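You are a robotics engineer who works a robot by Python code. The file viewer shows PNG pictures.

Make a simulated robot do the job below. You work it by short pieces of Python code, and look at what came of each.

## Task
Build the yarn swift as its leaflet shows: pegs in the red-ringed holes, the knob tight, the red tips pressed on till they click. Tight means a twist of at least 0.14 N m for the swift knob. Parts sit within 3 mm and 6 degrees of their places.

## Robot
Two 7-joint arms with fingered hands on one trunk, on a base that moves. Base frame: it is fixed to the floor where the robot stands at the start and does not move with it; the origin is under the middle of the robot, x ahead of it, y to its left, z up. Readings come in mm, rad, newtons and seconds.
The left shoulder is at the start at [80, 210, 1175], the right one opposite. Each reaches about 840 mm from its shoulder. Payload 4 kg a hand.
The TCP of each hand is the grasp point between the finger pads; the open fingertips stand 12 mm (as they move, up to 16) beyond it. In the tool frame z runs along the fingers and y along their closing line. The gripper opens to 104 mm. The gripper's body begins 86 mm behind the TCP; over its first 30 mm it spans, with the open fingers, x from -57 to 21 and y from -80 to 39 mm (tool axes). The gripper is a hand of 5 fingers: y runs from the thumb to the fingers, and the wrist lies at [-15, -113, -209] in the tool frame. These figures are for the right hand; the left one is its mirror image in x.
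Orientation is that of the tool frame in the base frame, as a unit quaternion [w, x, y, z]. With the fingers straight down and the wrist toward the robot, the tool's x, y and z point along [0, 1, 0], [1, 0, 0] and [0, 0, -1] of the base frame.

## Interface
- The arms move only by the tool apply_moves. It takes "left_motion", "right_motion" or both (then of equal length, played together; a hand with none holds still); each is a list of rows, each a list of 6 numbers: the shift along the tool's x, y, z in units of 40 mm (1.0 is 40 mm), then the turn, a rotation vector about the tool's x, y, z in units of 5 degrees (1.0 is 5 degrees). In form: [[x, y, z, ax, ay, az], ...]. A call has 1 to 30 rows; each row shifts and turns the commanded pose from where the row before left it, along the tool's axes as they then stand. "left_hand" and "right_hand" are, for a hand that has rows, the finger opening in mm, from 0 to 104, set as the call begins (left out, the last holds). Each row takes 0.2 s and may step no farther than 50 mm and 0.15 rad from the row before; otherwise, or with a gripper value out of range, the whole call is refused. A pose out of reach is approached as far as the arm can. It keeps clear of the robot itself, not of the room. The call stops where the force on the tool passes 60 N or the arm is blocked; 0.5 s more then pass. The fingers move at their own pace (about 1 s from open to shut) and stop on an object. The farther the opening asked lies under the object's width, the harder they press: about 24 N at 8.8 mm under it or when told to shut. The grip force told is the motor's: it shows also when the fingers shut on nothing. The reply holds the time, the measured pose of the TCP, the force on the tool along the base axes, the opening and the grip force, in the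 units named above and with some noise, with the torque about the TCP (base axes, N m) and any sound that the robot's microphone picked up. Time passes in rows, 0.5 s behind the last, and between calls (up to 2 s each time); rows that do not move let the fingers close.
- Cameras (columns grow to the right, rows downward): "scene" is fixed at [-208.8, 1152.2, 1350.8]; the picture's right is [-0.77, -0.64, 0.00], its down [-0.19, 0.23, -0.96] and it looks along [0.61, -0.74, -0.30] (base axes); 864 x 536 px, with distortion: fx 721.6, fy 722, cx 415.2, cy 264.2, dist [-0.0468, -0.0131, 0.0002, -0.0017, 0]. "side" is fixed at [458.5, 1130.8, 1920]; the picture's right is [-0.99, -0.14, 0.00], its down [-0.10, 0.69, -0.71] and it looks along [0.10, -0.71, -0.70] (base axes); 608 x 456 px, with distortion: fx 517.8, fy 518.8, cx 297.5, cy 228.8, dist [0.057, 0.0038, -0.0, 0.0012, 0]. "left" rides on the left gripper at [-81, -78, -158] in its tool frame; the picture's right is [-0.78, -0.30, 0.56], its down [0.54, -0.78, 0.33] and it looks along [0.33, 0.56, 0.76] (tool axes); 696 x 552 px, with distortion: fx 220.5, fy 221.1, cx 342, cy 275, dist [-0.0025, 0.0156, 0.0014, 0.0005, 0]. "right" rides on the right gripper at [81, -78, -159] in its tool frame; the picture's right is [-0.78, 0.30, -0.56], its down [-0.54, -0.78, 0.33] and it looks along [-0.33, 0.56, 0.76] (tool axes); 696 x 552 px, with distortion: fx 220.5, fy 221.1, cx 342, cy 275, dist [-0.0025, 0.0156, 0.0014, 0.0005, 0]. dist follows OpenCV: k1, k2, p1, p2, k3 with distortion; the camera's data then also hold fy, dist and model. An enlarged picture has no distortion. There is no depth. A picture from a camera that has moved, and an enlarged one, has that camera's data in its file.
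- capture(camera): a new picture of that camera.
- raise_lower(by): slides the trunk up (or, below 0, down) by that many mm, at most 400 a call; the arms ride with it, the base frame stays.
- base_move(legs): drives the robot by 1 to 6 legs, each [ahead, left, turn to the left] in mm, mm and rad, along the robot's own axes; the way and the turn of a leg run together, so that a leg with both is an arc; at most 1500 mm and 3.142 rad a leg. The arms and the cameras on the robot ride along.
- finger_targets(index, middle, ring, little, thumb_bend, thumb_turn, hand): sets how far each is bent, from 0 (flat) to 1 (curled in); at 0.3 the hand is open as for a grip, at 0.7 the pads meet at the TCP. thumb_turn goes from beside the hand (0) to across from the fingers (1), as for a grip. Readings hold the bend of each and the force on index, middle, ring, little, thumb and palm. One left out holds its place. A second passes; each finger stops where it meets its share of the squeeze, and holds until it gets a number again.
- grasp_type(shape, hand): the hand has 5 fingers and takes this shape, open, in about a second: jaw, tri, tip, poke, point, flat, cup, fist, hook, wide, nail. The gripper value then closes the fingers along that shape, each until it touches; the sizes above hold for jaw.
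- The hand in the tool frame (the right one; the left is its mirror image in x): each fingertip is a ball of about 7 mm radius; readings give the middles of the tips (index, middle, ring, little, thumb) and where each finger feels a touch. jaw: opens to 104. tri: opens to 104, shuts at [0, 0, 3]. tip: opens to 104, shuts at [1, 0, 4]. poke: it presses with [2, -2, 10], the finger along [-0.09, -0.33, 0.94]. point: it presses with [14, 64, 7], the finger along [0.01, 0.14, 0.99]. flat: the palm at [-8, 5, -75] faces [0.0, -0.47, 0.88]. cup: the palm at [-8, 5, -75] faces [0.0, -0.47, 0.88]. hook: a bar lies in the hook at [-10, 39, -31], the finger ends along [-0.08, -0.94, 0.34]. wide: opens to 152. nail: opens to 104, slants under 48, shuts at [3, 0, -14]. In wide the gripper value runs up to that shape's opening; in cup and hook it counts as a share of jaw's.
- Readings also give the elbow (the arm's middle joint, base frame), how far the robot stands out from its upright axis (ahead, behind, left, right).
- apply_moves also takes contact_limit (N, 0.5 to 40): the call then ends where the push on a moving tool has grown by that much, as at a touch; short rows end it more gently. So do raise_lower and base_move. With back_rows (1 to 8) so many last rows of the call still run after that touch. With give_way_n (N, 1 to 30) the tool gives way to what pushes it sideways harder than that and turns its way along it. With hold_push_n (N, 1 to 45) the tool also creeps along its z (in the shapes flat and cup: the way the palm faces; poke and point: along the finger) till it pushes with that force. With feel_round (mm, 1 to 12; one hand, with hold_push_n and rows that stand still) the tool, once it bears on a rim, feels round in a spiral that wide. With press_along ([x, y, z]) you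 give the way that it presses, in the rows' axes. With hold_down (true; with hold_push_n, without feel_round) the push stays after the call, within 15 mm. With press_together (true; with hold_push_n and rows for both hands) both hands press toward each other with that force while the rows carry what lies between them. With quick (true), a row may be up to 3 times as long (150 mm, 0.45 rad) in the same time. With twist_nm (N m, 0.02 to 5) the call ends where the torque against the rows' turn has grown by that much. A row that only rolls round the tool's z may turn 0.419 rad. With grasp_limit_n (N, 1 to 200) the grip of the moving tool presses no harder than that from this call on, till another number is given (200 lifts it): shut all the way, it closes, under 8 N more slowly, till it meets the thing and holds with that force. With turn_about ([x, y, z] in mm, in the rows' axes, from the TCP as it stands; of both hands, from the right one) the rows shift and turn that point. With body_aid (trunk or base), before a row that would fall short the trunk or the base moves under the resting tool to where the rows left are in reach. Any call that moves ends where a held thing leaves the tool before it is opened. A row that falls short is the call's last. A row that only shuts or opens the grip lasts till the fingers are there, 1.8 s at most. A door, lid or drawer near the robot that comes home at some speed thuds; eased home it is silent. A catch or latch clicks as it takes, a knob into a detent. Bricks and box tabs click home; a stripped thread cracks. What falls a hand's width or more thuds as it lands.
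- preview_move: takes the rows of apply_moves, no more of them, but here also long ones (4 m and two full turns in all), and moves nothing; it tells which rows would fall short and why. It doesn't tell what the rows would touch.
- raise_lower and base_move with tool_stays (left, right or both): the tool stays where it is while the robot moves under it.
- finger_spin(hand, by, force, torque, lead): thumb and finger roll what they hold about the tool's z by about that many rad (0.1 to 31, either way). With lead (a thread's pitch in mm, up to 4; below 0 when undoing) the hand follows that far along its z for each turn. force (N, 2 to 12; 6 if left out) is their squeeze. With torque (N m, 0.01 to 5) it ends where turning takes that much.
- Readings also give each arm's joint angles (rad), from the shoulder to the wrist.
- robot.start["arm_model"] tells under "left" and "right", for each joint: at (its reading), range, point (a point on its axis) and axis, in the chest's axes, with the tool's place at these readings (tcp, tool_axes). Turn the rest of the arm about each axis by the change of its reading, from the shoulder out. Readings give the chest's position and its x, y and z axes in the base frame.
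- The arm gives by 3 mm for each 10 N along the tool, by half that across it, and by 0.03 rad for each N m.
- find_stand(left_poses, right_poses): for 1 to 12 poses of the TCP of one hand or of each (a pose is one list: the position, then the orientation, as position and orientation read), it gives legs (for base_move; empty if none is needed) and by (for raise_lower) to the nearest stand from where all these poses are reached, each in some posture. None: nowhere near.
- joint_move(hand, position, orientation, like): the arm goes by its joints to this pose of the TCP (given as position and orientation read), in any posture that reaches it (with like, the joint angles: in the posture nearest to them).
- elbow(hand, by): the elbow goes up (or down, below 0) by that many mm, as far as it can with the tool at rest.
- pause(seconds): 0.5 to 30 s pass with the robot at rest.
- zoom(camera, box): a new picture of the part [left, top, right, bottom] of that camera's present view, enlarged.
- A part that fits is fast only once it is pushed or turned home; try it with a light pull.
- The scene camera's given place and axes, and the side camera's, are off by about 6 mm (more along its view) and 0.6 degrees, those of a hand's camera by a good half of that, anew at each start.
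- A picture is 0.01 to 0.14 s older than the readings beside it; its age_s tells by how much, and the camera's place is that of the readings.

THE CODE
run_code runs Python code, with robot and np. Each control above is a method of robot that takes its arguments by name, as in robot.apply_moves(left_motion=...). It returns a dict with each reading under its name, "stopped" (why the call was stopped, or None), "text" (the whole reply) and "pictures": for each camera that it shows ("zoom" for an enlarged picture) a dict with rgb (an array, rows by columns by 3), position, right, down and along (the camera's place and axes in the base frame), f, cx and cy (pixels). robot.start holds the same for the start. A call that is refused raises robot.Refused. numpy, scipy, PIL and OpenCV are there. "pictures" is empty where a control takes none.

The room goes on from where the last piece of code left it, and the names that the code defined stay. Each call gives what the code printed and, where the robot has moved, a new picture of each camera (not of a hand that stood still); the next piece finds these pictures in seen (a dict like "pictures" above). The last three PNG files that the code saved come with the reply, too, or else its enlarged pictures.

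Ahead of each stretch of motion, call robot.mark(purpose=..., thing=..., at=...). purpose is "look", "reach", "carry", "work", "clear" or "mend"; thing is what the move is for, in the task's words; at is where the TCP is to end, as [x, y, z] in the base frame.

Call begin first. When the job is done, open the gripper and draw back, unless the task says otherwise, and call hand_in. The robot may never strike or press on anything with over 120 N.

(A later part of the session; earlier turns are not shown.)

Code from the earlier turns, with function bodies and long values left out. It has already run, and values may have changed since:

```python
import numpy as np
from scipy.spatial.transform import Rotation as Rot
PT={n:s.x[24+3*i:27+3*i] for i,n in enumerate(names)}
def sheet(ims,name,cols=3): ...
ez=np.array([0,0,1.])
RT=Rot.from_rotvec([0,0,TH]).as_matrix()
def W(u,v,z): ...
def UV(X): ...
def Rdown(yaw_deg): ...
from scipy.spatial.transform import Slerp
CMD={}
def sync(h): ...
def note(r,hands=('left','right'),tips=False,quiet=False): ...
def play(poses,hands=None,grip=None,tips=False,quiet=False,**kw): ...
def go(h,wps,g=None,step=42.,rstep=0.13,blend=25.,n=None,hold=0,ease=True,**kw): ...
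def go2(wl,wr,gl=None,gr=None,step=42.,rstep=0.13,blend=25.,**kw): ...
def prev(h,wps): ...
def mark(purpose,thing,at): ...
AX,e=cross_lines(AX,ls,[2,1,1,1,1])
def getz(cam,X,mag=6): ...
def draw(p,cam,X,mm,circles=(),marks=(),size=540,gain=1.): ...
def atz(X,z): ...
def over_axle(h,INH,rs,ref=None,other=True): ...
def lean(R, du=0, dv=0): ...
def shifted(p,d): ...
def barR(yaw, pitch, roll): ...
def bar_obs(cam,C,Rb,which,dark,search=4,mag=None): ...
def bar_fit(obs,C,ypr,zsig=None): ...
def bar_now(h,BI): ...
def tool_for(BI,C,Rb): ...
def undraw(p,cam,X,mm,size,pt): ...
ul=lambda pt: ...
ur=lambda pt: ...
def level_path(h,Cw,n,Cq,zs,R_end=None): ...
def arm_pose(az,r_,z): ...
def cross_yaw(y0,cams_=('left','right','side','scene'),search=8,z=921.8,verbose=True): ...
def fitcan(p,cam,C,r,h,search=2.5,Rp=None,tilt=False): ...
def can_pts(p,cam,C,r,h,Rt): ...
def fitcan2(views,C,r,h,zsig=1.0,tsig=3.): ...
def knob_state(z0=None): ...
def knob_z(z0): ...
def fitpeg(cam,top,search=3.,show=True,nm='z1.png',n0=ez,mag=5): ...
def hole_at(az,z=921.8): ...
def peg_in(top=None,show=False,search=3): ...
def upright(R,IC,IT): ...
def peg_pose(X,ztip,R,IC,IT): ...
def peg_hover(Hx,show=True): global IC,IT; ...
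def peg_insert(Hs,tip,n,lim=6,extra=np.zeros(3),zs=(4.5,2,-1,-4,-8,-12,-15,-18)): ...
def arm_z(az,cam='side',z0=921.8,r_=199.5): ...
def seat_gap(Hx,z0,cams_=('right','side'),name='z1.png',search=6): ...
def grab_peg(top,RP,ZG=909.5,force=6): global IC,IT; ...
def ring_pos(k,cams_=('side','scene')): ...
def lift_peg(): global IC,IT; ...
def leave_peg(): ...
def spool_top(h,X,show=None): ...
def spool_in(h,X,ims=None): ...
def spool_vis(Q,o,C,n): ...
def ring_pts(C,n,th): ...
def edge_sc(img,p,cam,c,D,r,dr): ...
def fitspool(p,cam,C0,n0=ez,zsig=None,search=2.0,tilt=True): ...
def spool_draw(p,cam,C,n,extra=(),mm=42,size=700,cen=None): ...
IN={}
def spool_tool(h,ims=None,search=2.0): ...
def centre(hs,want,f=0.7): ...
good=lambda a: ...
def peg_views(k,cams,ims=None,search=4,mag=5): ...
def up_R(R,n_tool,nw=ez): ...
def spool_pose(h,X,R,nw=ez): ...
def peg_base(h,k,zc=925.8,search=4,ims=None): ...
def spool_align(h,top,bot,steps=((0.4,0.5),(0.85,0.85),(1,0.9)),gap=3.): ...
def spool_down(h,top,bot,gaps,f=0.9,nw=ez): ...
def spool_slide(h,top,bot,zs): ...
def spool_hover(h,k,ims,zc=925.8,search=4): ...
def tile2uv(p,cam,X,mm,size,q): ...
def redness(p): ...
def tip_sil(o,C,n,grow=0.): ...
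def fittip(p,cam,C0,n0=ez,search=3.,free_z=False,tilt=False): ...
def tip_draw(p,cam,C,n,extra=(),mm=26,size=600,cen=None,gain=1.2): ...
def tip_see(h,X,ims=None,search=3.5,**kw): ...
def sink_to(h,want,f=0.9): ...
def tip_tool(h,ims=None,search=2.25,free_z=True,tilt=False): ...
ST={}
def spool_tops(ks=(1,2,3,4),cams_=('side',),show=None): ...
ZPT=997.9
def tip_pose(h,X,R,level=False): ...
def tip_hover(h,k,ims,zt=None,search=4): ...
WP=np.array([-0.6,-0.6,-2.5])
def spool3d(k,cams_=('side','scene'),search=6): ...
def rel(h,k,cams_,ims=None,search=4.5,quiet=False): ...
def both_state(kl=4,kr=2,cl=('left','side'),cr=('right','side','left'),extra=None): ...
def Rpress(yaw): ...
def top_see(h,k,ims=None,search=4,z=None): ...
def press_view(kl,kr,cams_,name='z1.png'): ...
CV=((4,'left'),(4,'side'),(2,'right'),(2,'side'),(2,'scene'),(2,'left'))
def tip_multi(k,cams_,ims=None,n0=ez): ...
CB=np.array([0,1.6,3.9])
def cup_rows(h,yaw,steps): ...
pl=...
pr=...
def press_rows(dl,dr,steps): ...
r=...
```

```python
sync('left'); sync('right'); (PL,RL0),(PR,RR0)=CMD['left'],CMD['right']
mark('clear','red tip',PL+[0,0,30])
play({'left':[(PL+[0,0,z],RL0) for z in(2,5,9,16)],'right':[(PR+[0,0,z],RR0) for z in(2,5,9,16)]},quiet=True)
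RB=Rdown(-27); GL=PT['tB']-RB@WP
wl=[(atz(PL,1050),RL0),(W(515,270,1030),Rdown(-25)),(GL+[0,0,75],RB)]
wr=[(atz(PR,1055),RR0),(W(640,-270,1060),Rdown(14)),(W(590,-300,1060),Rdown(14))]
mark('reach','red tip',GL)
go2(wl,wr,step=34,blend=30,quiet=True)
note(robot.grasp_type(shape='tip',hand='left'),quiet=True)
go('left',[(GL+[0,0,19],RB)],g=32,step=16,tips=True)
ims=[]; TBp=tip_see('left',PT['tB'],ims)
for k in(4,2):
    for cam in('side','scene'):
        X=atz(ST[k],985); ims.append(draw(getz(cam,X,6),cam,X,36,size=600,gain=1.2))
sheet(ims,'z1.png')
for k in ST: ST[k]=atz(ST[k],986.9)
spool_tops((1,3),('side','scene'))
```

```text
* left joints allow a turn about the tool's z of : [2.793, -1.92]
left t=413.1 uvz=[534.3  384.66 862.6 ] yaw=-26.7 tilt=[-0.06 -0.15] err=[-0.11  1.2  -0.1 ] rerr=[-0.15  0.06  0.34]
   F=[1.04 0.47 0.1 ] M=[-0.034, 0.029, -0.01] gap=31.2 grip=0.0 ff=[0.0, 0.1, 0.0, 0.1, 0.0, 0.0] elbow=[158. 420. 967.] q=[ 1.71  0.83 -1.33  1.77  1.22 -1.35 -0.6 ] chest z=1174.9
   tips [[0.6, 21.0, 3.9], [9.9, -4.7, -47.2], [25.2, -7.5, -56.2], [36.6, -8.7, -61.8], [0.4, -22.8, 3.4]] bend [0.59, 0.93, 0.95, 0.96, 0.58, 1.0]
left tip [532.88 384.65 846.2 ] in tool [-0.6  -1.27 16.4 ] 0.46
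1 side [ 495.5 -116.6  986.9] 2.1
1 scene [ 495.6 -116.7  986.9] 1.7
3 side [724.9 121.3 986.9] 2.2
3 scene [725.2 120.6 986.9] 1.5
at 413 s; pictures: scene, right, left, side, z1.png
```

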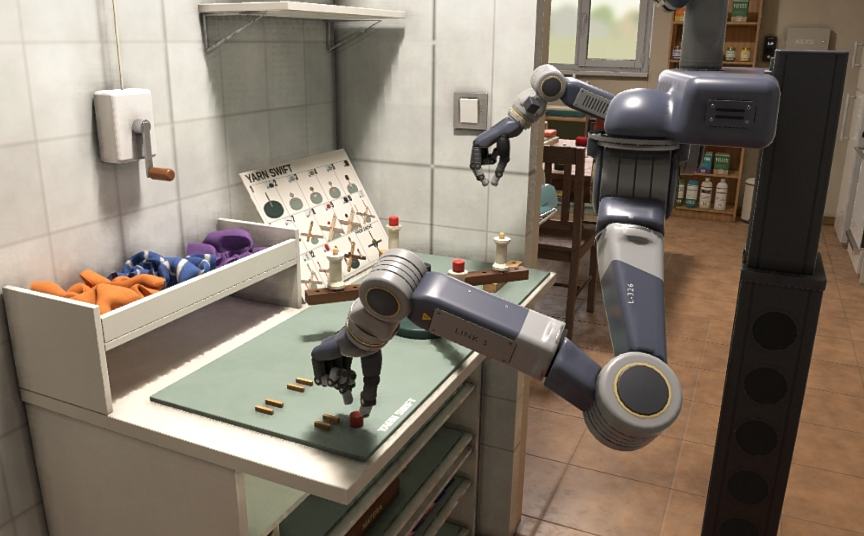

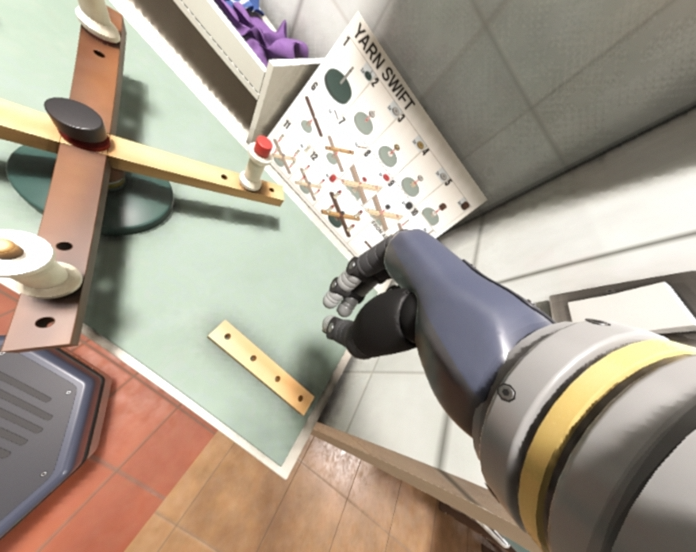

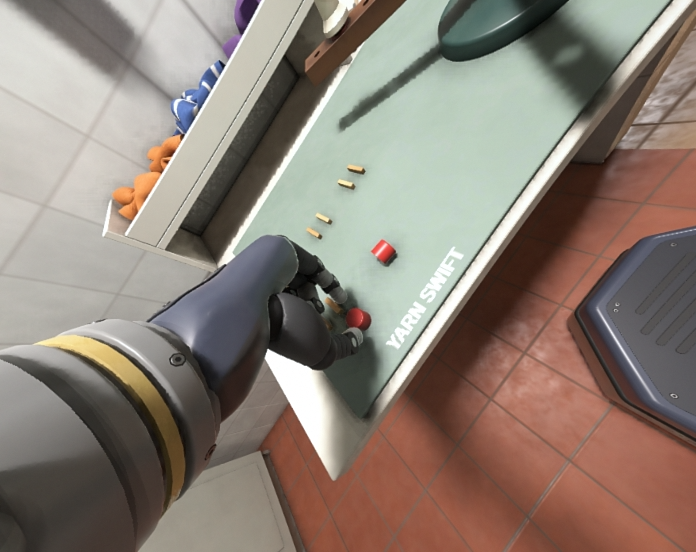

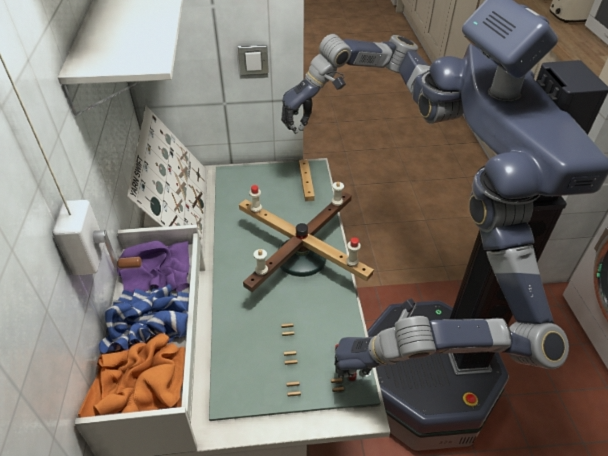

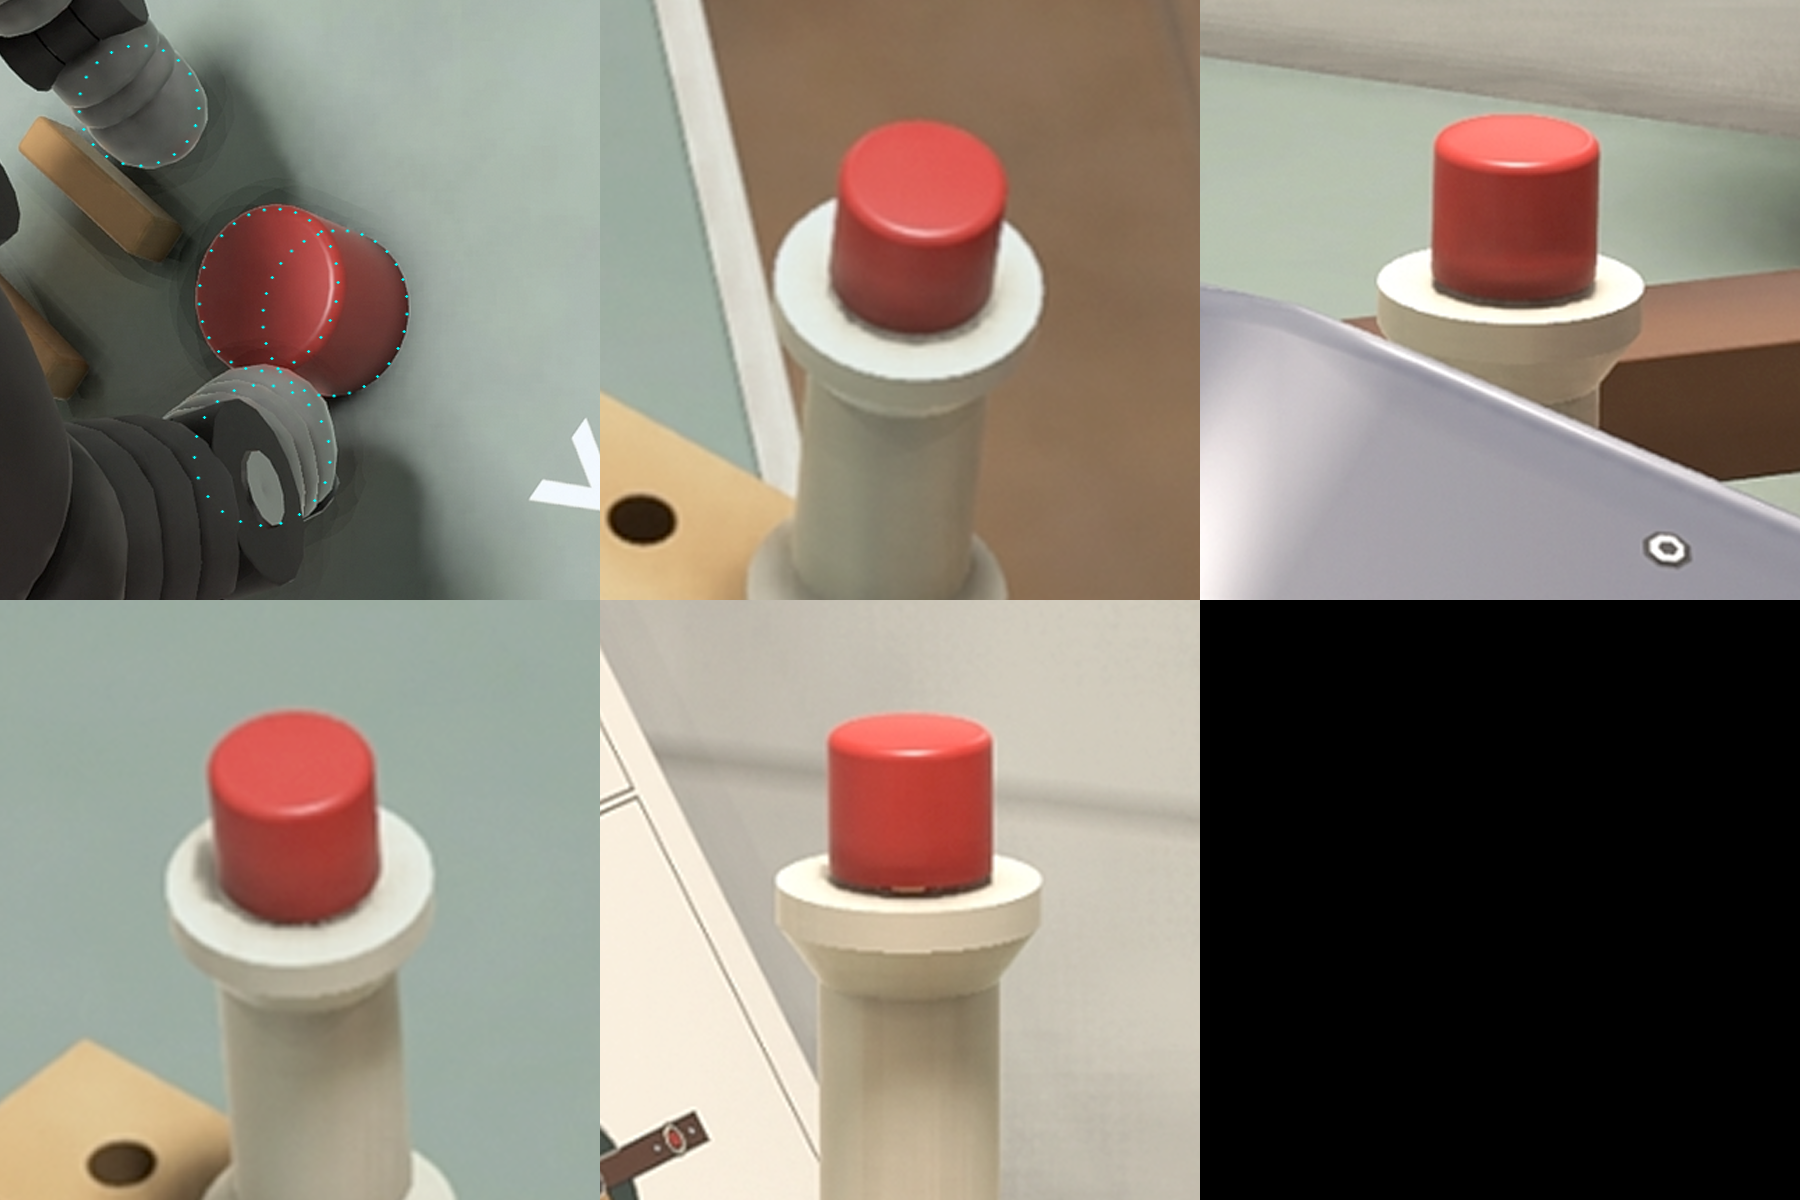

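```python
WP=np.array([-0.35,-0.3,-2.8])
r=play({'left':sink_to('left',WP,0.9)},contact_limit=4,quiet=True); print(r['stopped'])
TBp=tip_see('left',TBp); c=tip_tool('left')
if abs(c[0]-WP[0])>0.7 or abs(c[2]-WP[2])>1.5:
    centre(('left',),WP,0.8); c=tip_tool('left')
if abs(c[0]-WP[0])<0.8:
    sync('left'); r=play({'left':[CMD['left']]},grip={'left':0},grasp_limit_n=5,tips=True)
    c0=tip_tool('left').copy()
    if r['left_finger forces'][0]>2 and abs(c0[0]-WP[0])<1:
        sync('left'); PL,RL0=CMD['left']; mark('carry','red tip',atz(ST[1],1019))
        r=play({'left':[(PL+[0,0,z],RL0) for z in(2,7,15,24)]},tips=True)
        ims=[]; c=tip_tool('left',ims,tilt=True); print('creep',(c-c0).round(2)); sheet(ims,'z1.png')
        sync('left'); TL=tip_pose('left',atz(ST[1],ZPT+8),Rdown(-45))
        wl=[(W(530,360,960),Rdown(-28)),(W(520,220,1062),Rdown(-32)),(TL[0]+W(4,50,35),Rdown(-43)),TL]
        print(prev('left',wl))
```

```text
None
left tip [532.39 383.72 846.2 ] in tool [-0.82 -0.97 -3.6 ] 0.45
left tip top in tool [-1.33 -1.54 -4.77] bottom [-1.31 -1.52 11.23] world tilt [-0. -0.] 0.47
left tip top in tool [ 0.18 -0.22 -3.57] bottom [ 0.2  -0.2  12.43] world tilt [-0.  0.] 0.48
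  * left_mean force : [0.15, -0.05, 0.37]
  * left_touch : [[0.6, 9.6, 4.3], None, None, None, [0.5, -10.2, 2.5]]
  * right_mean force : [0.01, 0.04, 0.03]
  * left joints allow a turn about the tool's z of : [2.793, -1.92]
left t=416.5 uvz=[532.07 383.56 844.6 ] yaw=-27.1 tilt=[-0.1  -0.05] err=[ 0.36 -0.19  0.5 ] rerr=[0. 0. 0.]
   F=[ 0.75  0.13 -0.3 ] M=[0.039, 0.032, -0.01] gap=16.6 grip=5.0 ff=[5.1, 0.0, 0.0, 0.0, 5.1, 0.0] elbow=[152. 414. 965.] q=[ 1.74  0.8  -1.38  1.75  1.2  -1.31 -0.64] chest z=1174.9
   tips [[0.2, 14.1, 3.7], [8.7, -3.0, -50.0], [25.5, -7.6, -58.9], [35.6, -8.0, -65.2], [0.4, -16.2, 2.6]] bend [0.64, 0.95, 0.97, 0.98, 0.63, 1.0]
left tip top in tool [ 0.04 -1.66 -3.63] bottom [ 0.07 -1.64 12.37] world tilt [-0.  0.] 0.39
  * left_touch : [[0.1, 9.7, 4.5], None, None, None, [-0.3, -9.9, 3.0]]
  * left joints allow a turn about the tool's z of : [2.793, -1.745]
left t=417.8 uvz=[533.19 383.49 868.1 ] yaw=-27.1 tilt=[-0.1  -0.05] err=[ 1.12 -0.07 -0.5 ] rerr=[0. 0. 0.]
   F=[-1.19 -0.22  0.  ] M=[-0.034, -0.012, -0.01] gap=15.4 grip=4.6 ff=[5.1, 0.0, 0.1, 0.0, 5.0, 0.0] elbow=[156. 424. 968.] q=[ 1.72  0.84 -1.33  1.78  1.23 -1.36 -0.59] chest z=1174.9
   tips [[0.3, 15.2, 3.6], [9.6, -3.2, -55.3], [24.9, -6.1, -63.6], [35.7, -6.5, -68.3], [0.4, -16.2, 2.6]] bend [0.63, 0.99, 1.0, 1.0, 0.64, 1.0]
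left tip top in tool [-0.09 -1.07 -3.63] bottom [ 0.26 -1.75 12.35] world tilt [ 1.7 -2.2] 0.38
creep [-0.13  0.58 -0.  ]
every row is in reach
left fingertips at the last pose, as now bent (base frame): [[523.0, -5.0, 1014.0], [513.0, 12.0, 1074.0], [518.0, 27.0, 1082.0], [523.0, 37.0, 1087.0], [497.0, 11.0, 1015.0]]
at 418 s; pictures: scene, left, side, z1.png
```

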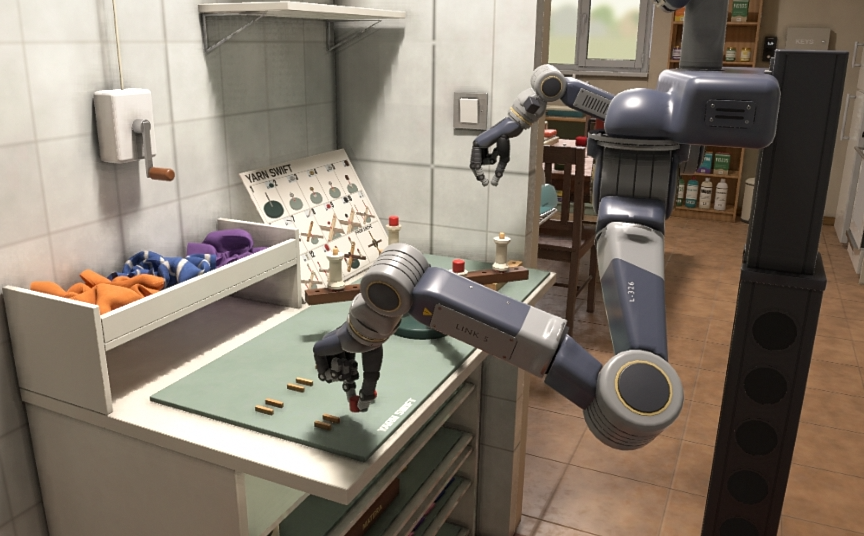

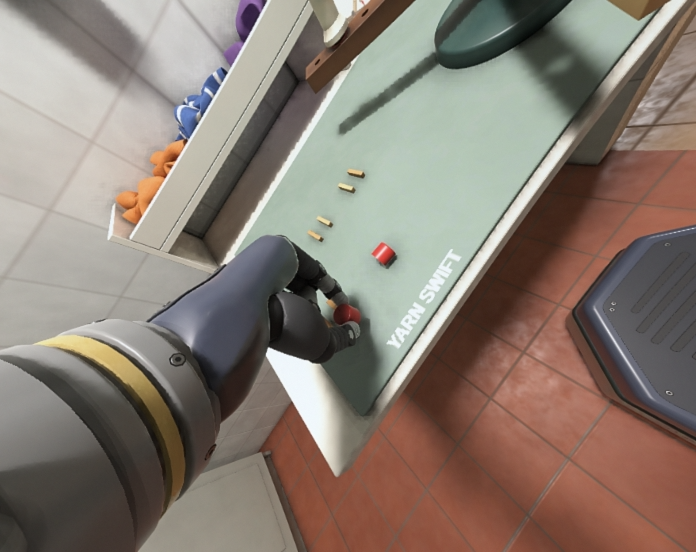

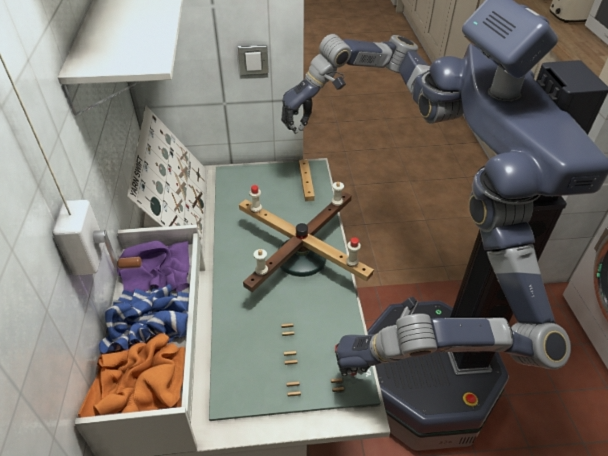

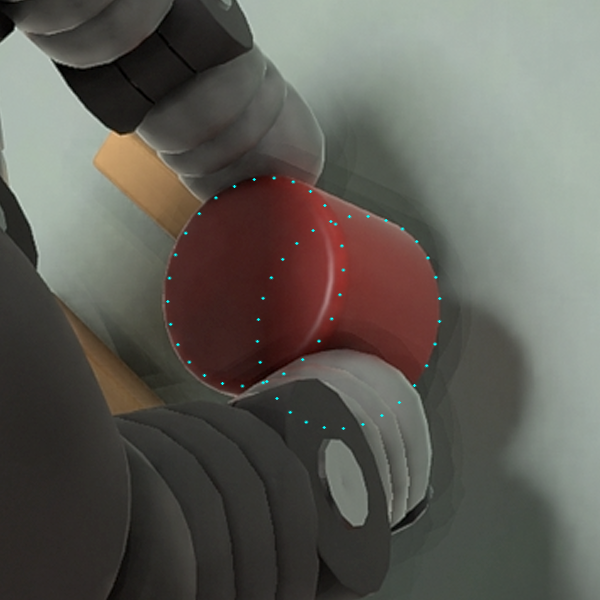

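```python
wl=[(W(531,365,965),Rdown(-28)),(W(528,230,1062),Rdown(-32)),(TL[0]+W(16,55,34),Rdown(-43)),TL]
mark('carry','red tip',TL[0])
go('left',wl,step=30,blend=45,hold=1,tips=True)
tip_tool('left',tilt=True)
ims=[]; D,A3=rel('left',1,('left','right'),ims)
for cam in('side','scene'): ims.append(draw(getz(cam,ST[1]+[0,0,14]),cam,ST[1]+[0,0,14],28,[(ST[1],16)],size=540,gain=1.25))
sheet(ims,'z1.png',cols=2)
```

```text
* left_touch : [[-0.3, 9.9, 5.0], None, None, None, [0.9, -10.4, 2.9]]
  * left joints allow a turn about the tool's z of : [2.793, -1.745]
left t=423.4 uvz=[ 497.23 -118.74 1015.8 ] yaw=-44.7 tilt=[-0.08 -0.14] err=[ 0.64 -0.68 -2.45] rerr=[-0.14  0.08  0.33]
   F=[-0.41 -0.41  0.5 ] M=[-0.022, -0.005, -0.03] gap=13.5 grip=5.1 ff=[4.7, 0.1, 0.0, 0.1, 4.7, 0.0] elbow=[ 507.  256. 1165.] q=[ 0.1   1.55 -1.36  1.87  1.08 -1.41  0.99] chest z=1175.1
   tips [[-1.1, 13.7, 3.8], [9.6, -3.2, -55.3], [25.1, -5.0, -64.5], [36.9, -6.0, -68.9], [0.7, -16.5, 3.1]] bend [0.64, 0.99, 1.0, 1.0, 0.65, 1.0]
left tip top in tool [ 0.37 -1.32 -3.57] bottom [ 0.8  -2.31 12.4 ] world tilt [ 1.5 -3.4] 0.36
left spool [ 496.7 -115.5  987.2] tip bottom - spool top [ 1.84 -0.52 14.07] resid [0.13, 0.13] [('left', np.float64(0.32), np.float64(1.7)), ('right', np.float64(0.14), np.float64(1.5))]
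at 423 s; pictures: scene, left, side, z1.png
```

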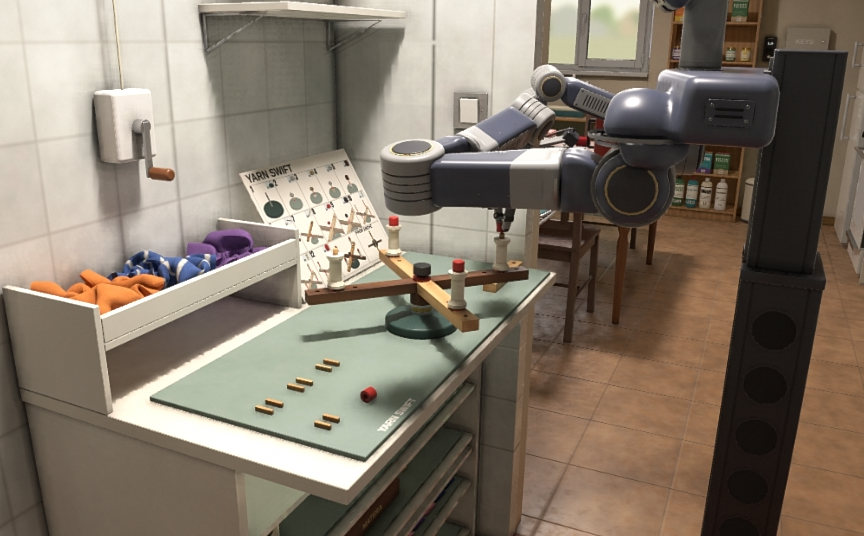

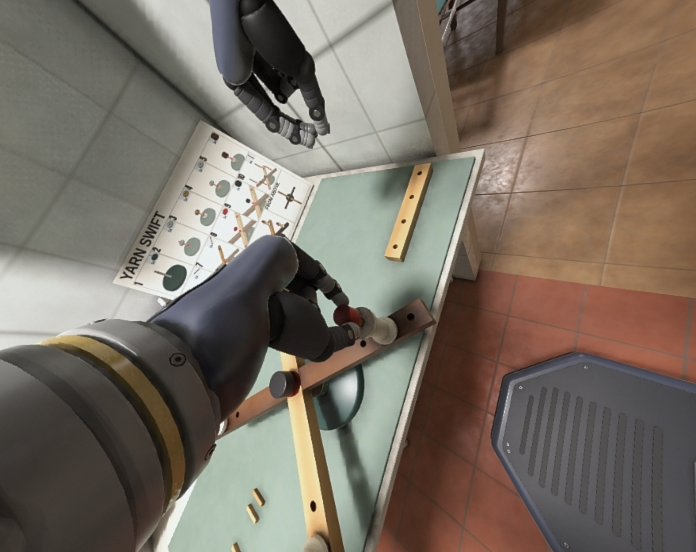

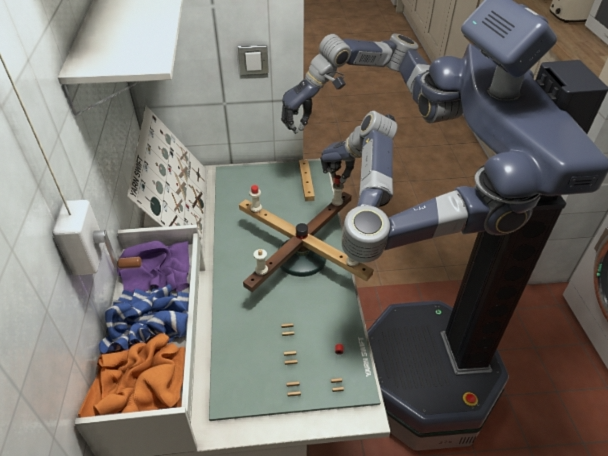

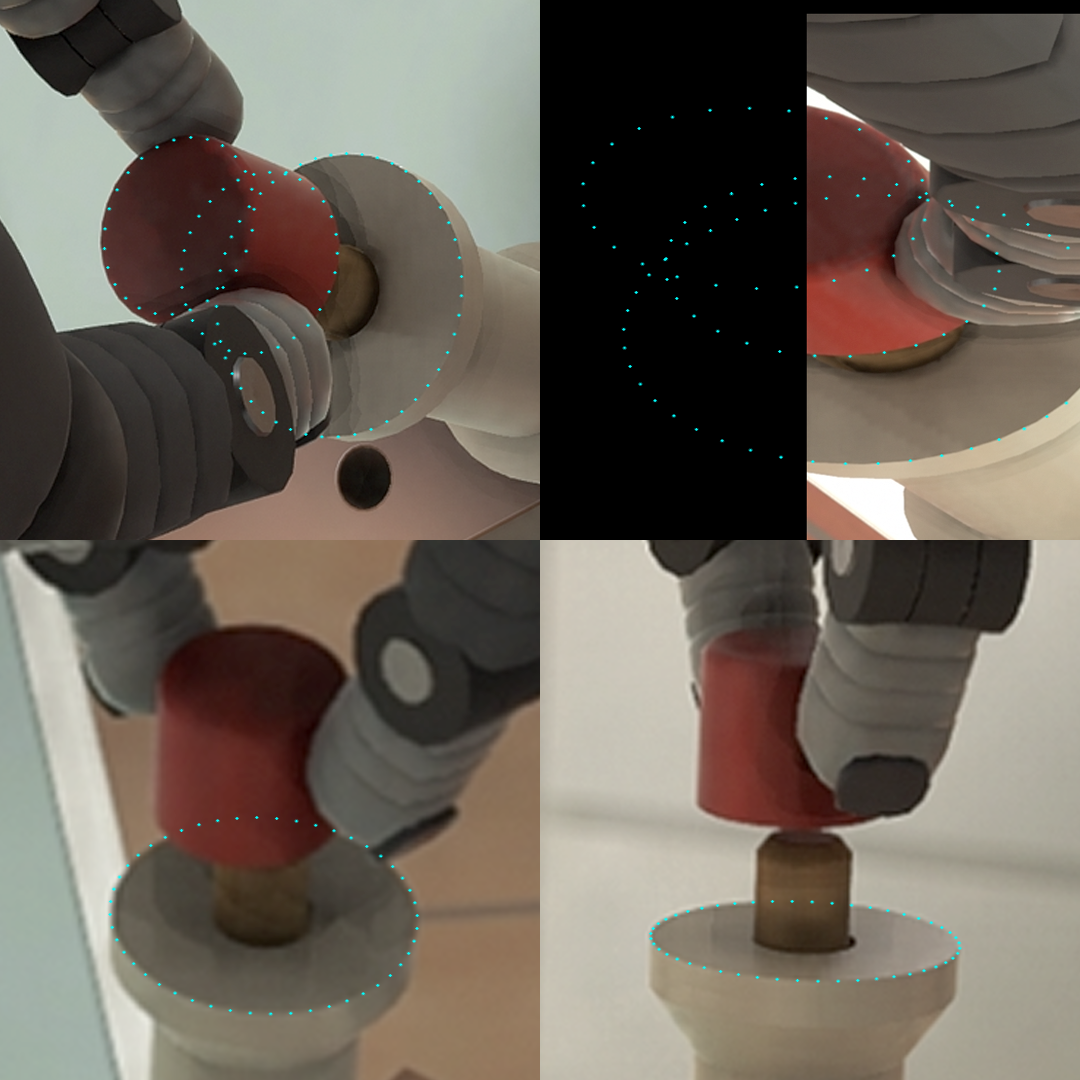

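```python
sync('left'); P,R=CMD['left']
pl=[(P+W(du,dv,-z),R) for du,dv,z in((-1.0,0.3,0.7),(-1.6,0.5,1.7),(-1.6,0.5,3.3),(-1.6,0.5,5),(-2.0,0.1,6.3),(-2.4,-0.3,7.3),(-2.4,-0.3,7.3),(-2.4,-0.3,7.3))]
mark('work','red tip',pl[-1][0])
r=play({'left':pl},contact_limit=3,tips=True)
tip_tool('left',tilt=True)
ims=[]; D,A3=rel('left',1,('left','side'),ims)
ims.append(draw(getz('scene',ST[1]+[0,0,14]),'scene',ST[1]+[0,0,10],28,[(ST[1],16)],size=540,gain=1.25))
sheet(ims,'z1.png')
```

```text
* left_mean force : [0.35, -0.01, 0.14]
  * left_touch : [[0.2, 9.5, 4.5], None, None, None, [0.3, -10.2, 2.5]]
  * right_mean force : [0.02, -0.08, 0.14]
  * left joints allow a turn about the tool's z of : [2.967, -1.745]
left t=425.2 uvz=[ 493.37 -119.76 1009.2 ] yaw=-44.7 tilt=[-0.08 -0.14] err=[-1.45 -0.71  0.7 ] rerr=[0. 0. 0.]
   F=[-0.73 -0.03  0.4 ] M=[-0.01, 0.002, -0.03] gap=13.6 grip=4.6 ff=[5.3, 0.0, 0.0, 0.1, 5.2, 0.0] elbow=[ 505.  255. 1161.] q=[ 0.1   1.54 -1.37  1.89  1.06 -1.41  1.  ] chest z=1175.1
   tips [[-1.1, 13.7, 3.8], [9.6, -3.2, -55.3], [25.1, -5.0, -64.5], [36.9, -6.0, -68.9], [0.3, -15.8, 2.7]] bend [0.64, 0.99, 1.0, 1.0, 0.65, 1.0]
left tip top in tool [-0.01 -1.06 -3.52] bottom [ 0.31 -2.16 12.44] world tilt [ 2.1 -3.5] 0.34
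left spool [ 493.7 -118.   984.8] tip bottom - spool top [-0.07 -0.11 10.17] resid [0.03, 0.03] [('left', np.float64(0.32), np.float64(1.6)), ('side', np.float64(0.16), np.float64(1.3))]
at 425 s; pictures: scene, left, side, z1.png
```

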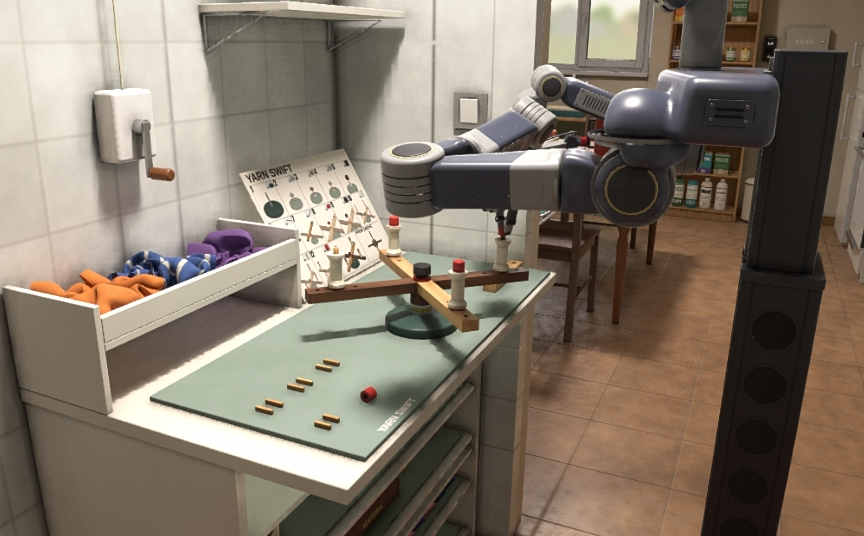

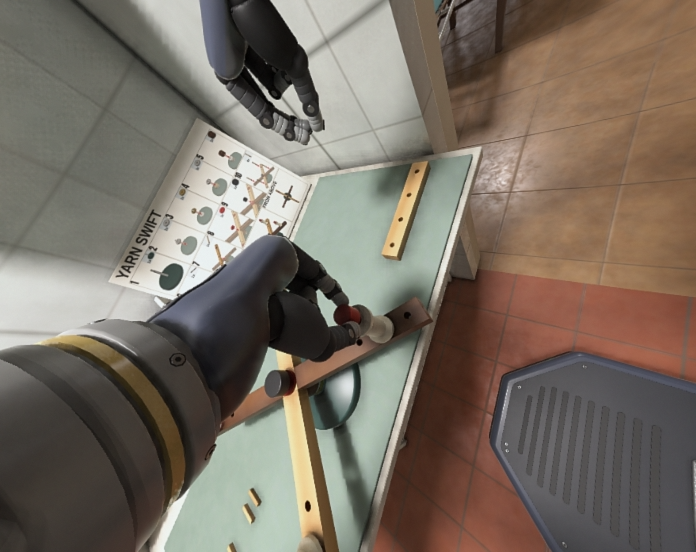

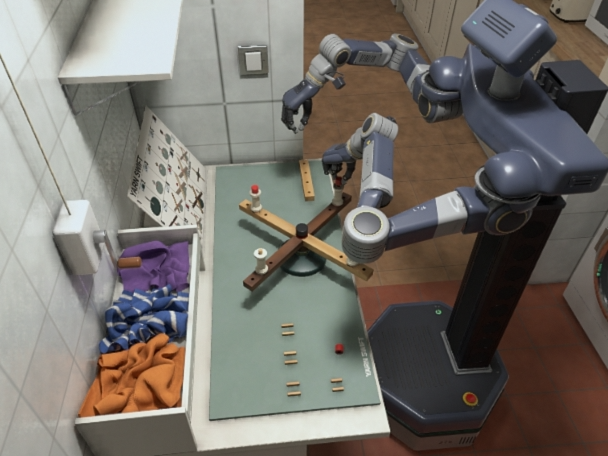

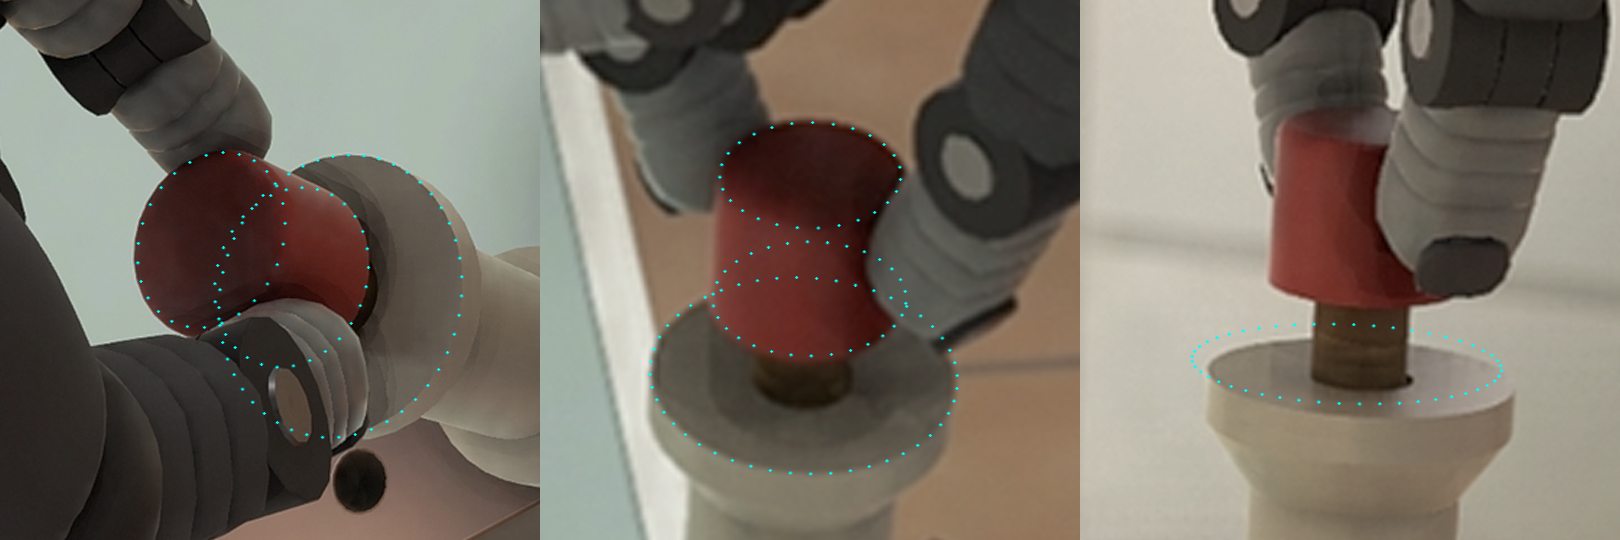

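```python
sync('left'); P0,R0=CMD['left']
out=UV(ST[1]-AX)*[1,1,0]; out=RT@(out/np.linalg.norm(out)); axr=np.cross(ez,out); Pv=atz(AX,901.8)+out*10
def dip_pose(d,extra):
    Q=Rot.from_rotvec(axr*d/155.).as_matrix(); return Pv+Q@(P0-Pv)-ez*extra,Q@R0
print(UV(dip_pose(6,0)[0]-P0))
pl=[dip_pose(d,e) for d,e in((1,0),(2.5,0.2),(4,0.4),(5,0.9),(5.8,1.6),(6.3,2.4),(6.6,3.2),(6.6,3.2),(6.6,3.2))]
mark('work','red tip',pl[-1][0])
r=play({'left':pl},contact_limit=3.2,tips=True)
tip_tool('left',tilt=True); keepST=ST[1].copy(); ST[1]=ST[1]+W(-3.5,-3.5,-7)
ims=[]; D,A3=rel('left',1,('left','side'),ims)
ims.append(draw(getz('scene',ST[1]+[0,0,14]),'scene',ST[1]+[0,0,10],28,[(keepST,16)],size=540,gain=1.25))
sheet(ims,'z1.png')
```

```text
[-2.8  -2.9  -6.24]
  * left_mean force : [0.12, -0.24, 1.67]
  * left_touch : [[-0.9, 10.3, 5.0], None, None, None, [0.5, -10.0, 3.5]]
  * right_mean force : [0.26, -0.46, -0.15]
  * left joints allow a turn about the tool's z of : [2.967, -1.745]
left t=427.2 uvz=[ 491.18 -122.   1001.1 ] yaw=-44.7 tilt=[1.67 1.66] err=[0.88 0.94 1.97] rerr=[ 0.05 -0.06  0.  ]
   F=[-0.29  0.07  1.7 ] M=[0.01, -0.002, 0.0] gap=13.8 grip=4.9 ff=[5.3, 0.0, 0.0, 0.0, 5.2, 0.0] elbow=[ 507.  246. 1164.] q=[ 0.06  1.55 -1.42  1.89  1.02 -1.42  1.03] chest z=1175.2
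   tips [[-1.1, 13.7, 3.8], [9.6, -3.2, -55.3], [25.1, -5.0, -64.5], [36.9, -6.0, -68.9], [0.3, -15.8, 2.7]] bend [0.64, 0.99, 1.0, 1.0, 0.65, 1.0]
left tip top in tool [ 0.42 -0.35 -2.83] bottom [ 1.37 -1.6  13.09] world tilt [-0.9 -7.2] 0.36
left spool [ 491.9 -119.   979.1] tip bottom - spool top [-0.14 -0.52  8.63] resid [0.17, 0.17] [('left', np.float64(0.36), np.float64(1.6)), ('side', np.float64(0.16), np.float64(1.3))]
at 427 s; pictures: scene, left, side, z1.png
```

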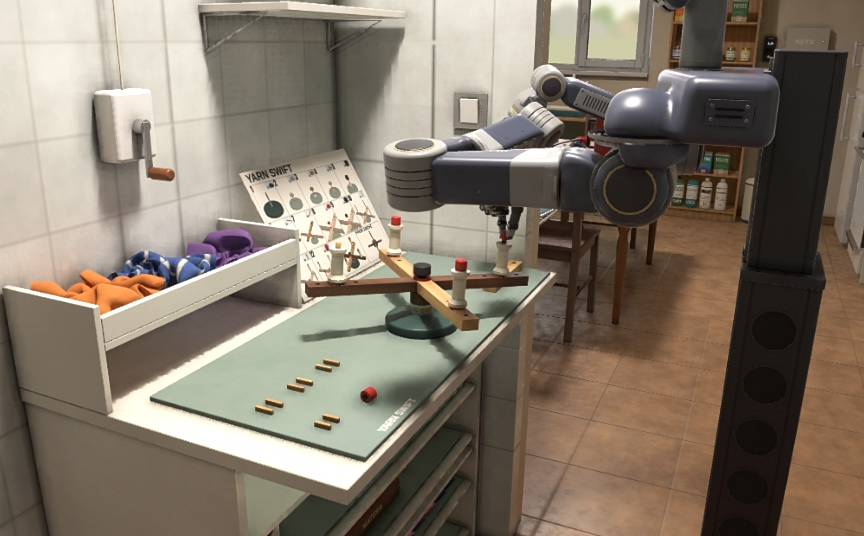

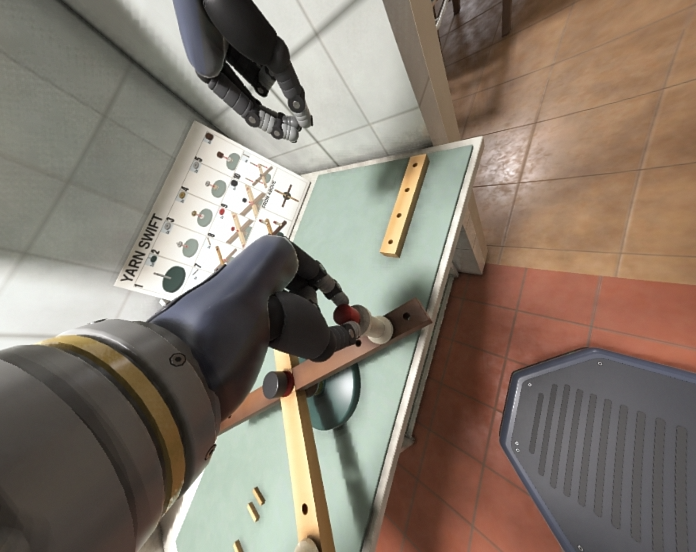

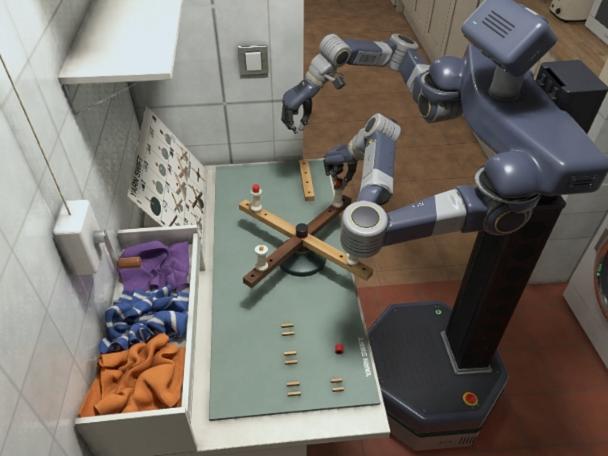

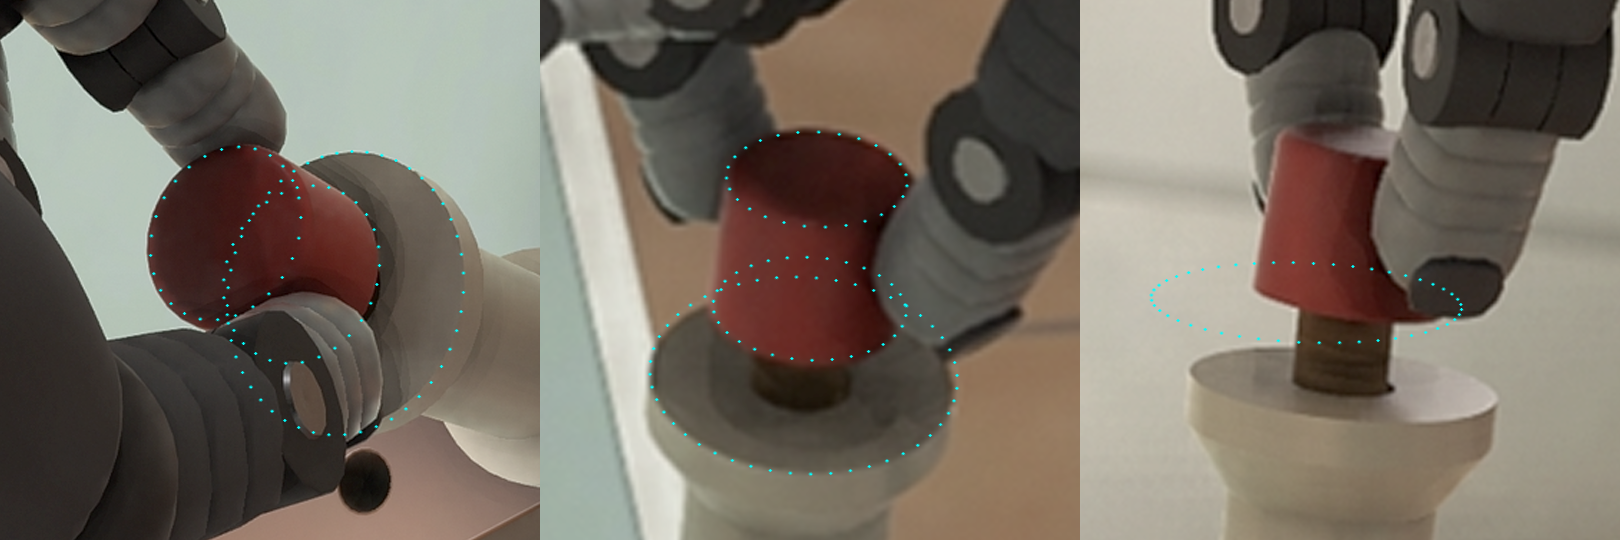

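```python
c,n=IN['left']; Bt=c-15*n
def back_pose(d,e,f):
    P,R=dip_pose(d,e); Bw=P+R@Bt; Rk=Rot.from_rotvec(RT@np.radians([-3.5*f,0,0])).as_matrix()@R; return Bw-Rk@Bt,Rk
pl=[back_pose(*a) for a in((6.3,2.5,0.2),(5,2.0,0.5),(3.3,1.7,0.8),(1.5,1.6,1),(0,1.6,1),(-0.8,1.6,1))]
r=play({'left':pl},quiet=True)
ST[1]=keepST.copy(); tip_tool('left',tilt=True); D,A3=rel('left',1,('left','side'))
if D[2]<9.6 and np.linalg.norm(D[:2])<1.2:
    mark('clear','red tip',CMD['left'][0]+[0,0,40])
    r=play({'left':[CMD['left']]},grip={'left':34},tips=True)
    tip_tool('left',tilt=True)
ims=[]; D,A3=rel('left',1,('left','side'),ims)
ims.append(draw(getz('scene',ST[1]+[0,0,14]),'scene',ST[1]+[0,0,10],28,[(keepST,16)],size=540,gain=1.25))
sheet(ims,'z1.png')
```

```text
left tip top in tool [ 0.38 -0.54 -2.64] bottom [ 0.97 -1.62 13.32] world tilt [ 1.6 -0.8] 0.35
left spool [ 495.3 -117.   985.8] tip bottom - spool top [ 0.01 -0.23  9.24] resid [0.01, 0.01] [('left', np.float64(0.34), np.float64(1.7)), ('side', np.float64(0.17), np.float64(1.4))]
  * left_mean force : [-0.26, 0.07, 0.11]
  * right_mean force : [0.23, 0.06, 0.0]
  * left joints allow a turn about the tool's z of : [3.142, -2.094]
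left t=430.3 uvz=[ 495.04 -118.42 1009.6 ] yaw=-44.7 tilt=[-0.34 -3.43] err=[1.28 0.2  1.08] rerr=[ 0.42  0.05 -0.09]
   F=[-0.39  0.92 -0.5 ] M=[0.022, 0.005, -0.01] gap=32.6 grip=0.0 ff=[0.0, 0.0, 0.0, 0.1, 0.1, 0.0] elbow=[ 501.  271. 1152.] q=[ 0.14  1.51 -1.37  1.92  1.03 -1.36  1.01] chest z=1175.2
   tips [[0.6, 24.4, 4.5], [9.5, -3.9, -47.9], [25.2, -6.9, -55.9], [37.3, -7.8, -61.5], [0.4, -25.2, 2.4]] bend [0.56, 0.94, 0.95, 0.96, 0.56, 1.0]
left tip top in tool [ 1.51 -0.33 -2.46] bottom [ 1.64 -1.11 13.52] world tilt [2.  1.1] 0.44
left spool [ 495.7 -116.9  986.2] tip bottom - spool top [-0.11 -0.38  9.35] resid [0.02, 0.02] [('left', np.float64(0.45), np.float64(2.0)), ('side', np.float64(0.16), np.float64(1.6))]
at 430 s; pictures: scene, left, side, z1.png
```

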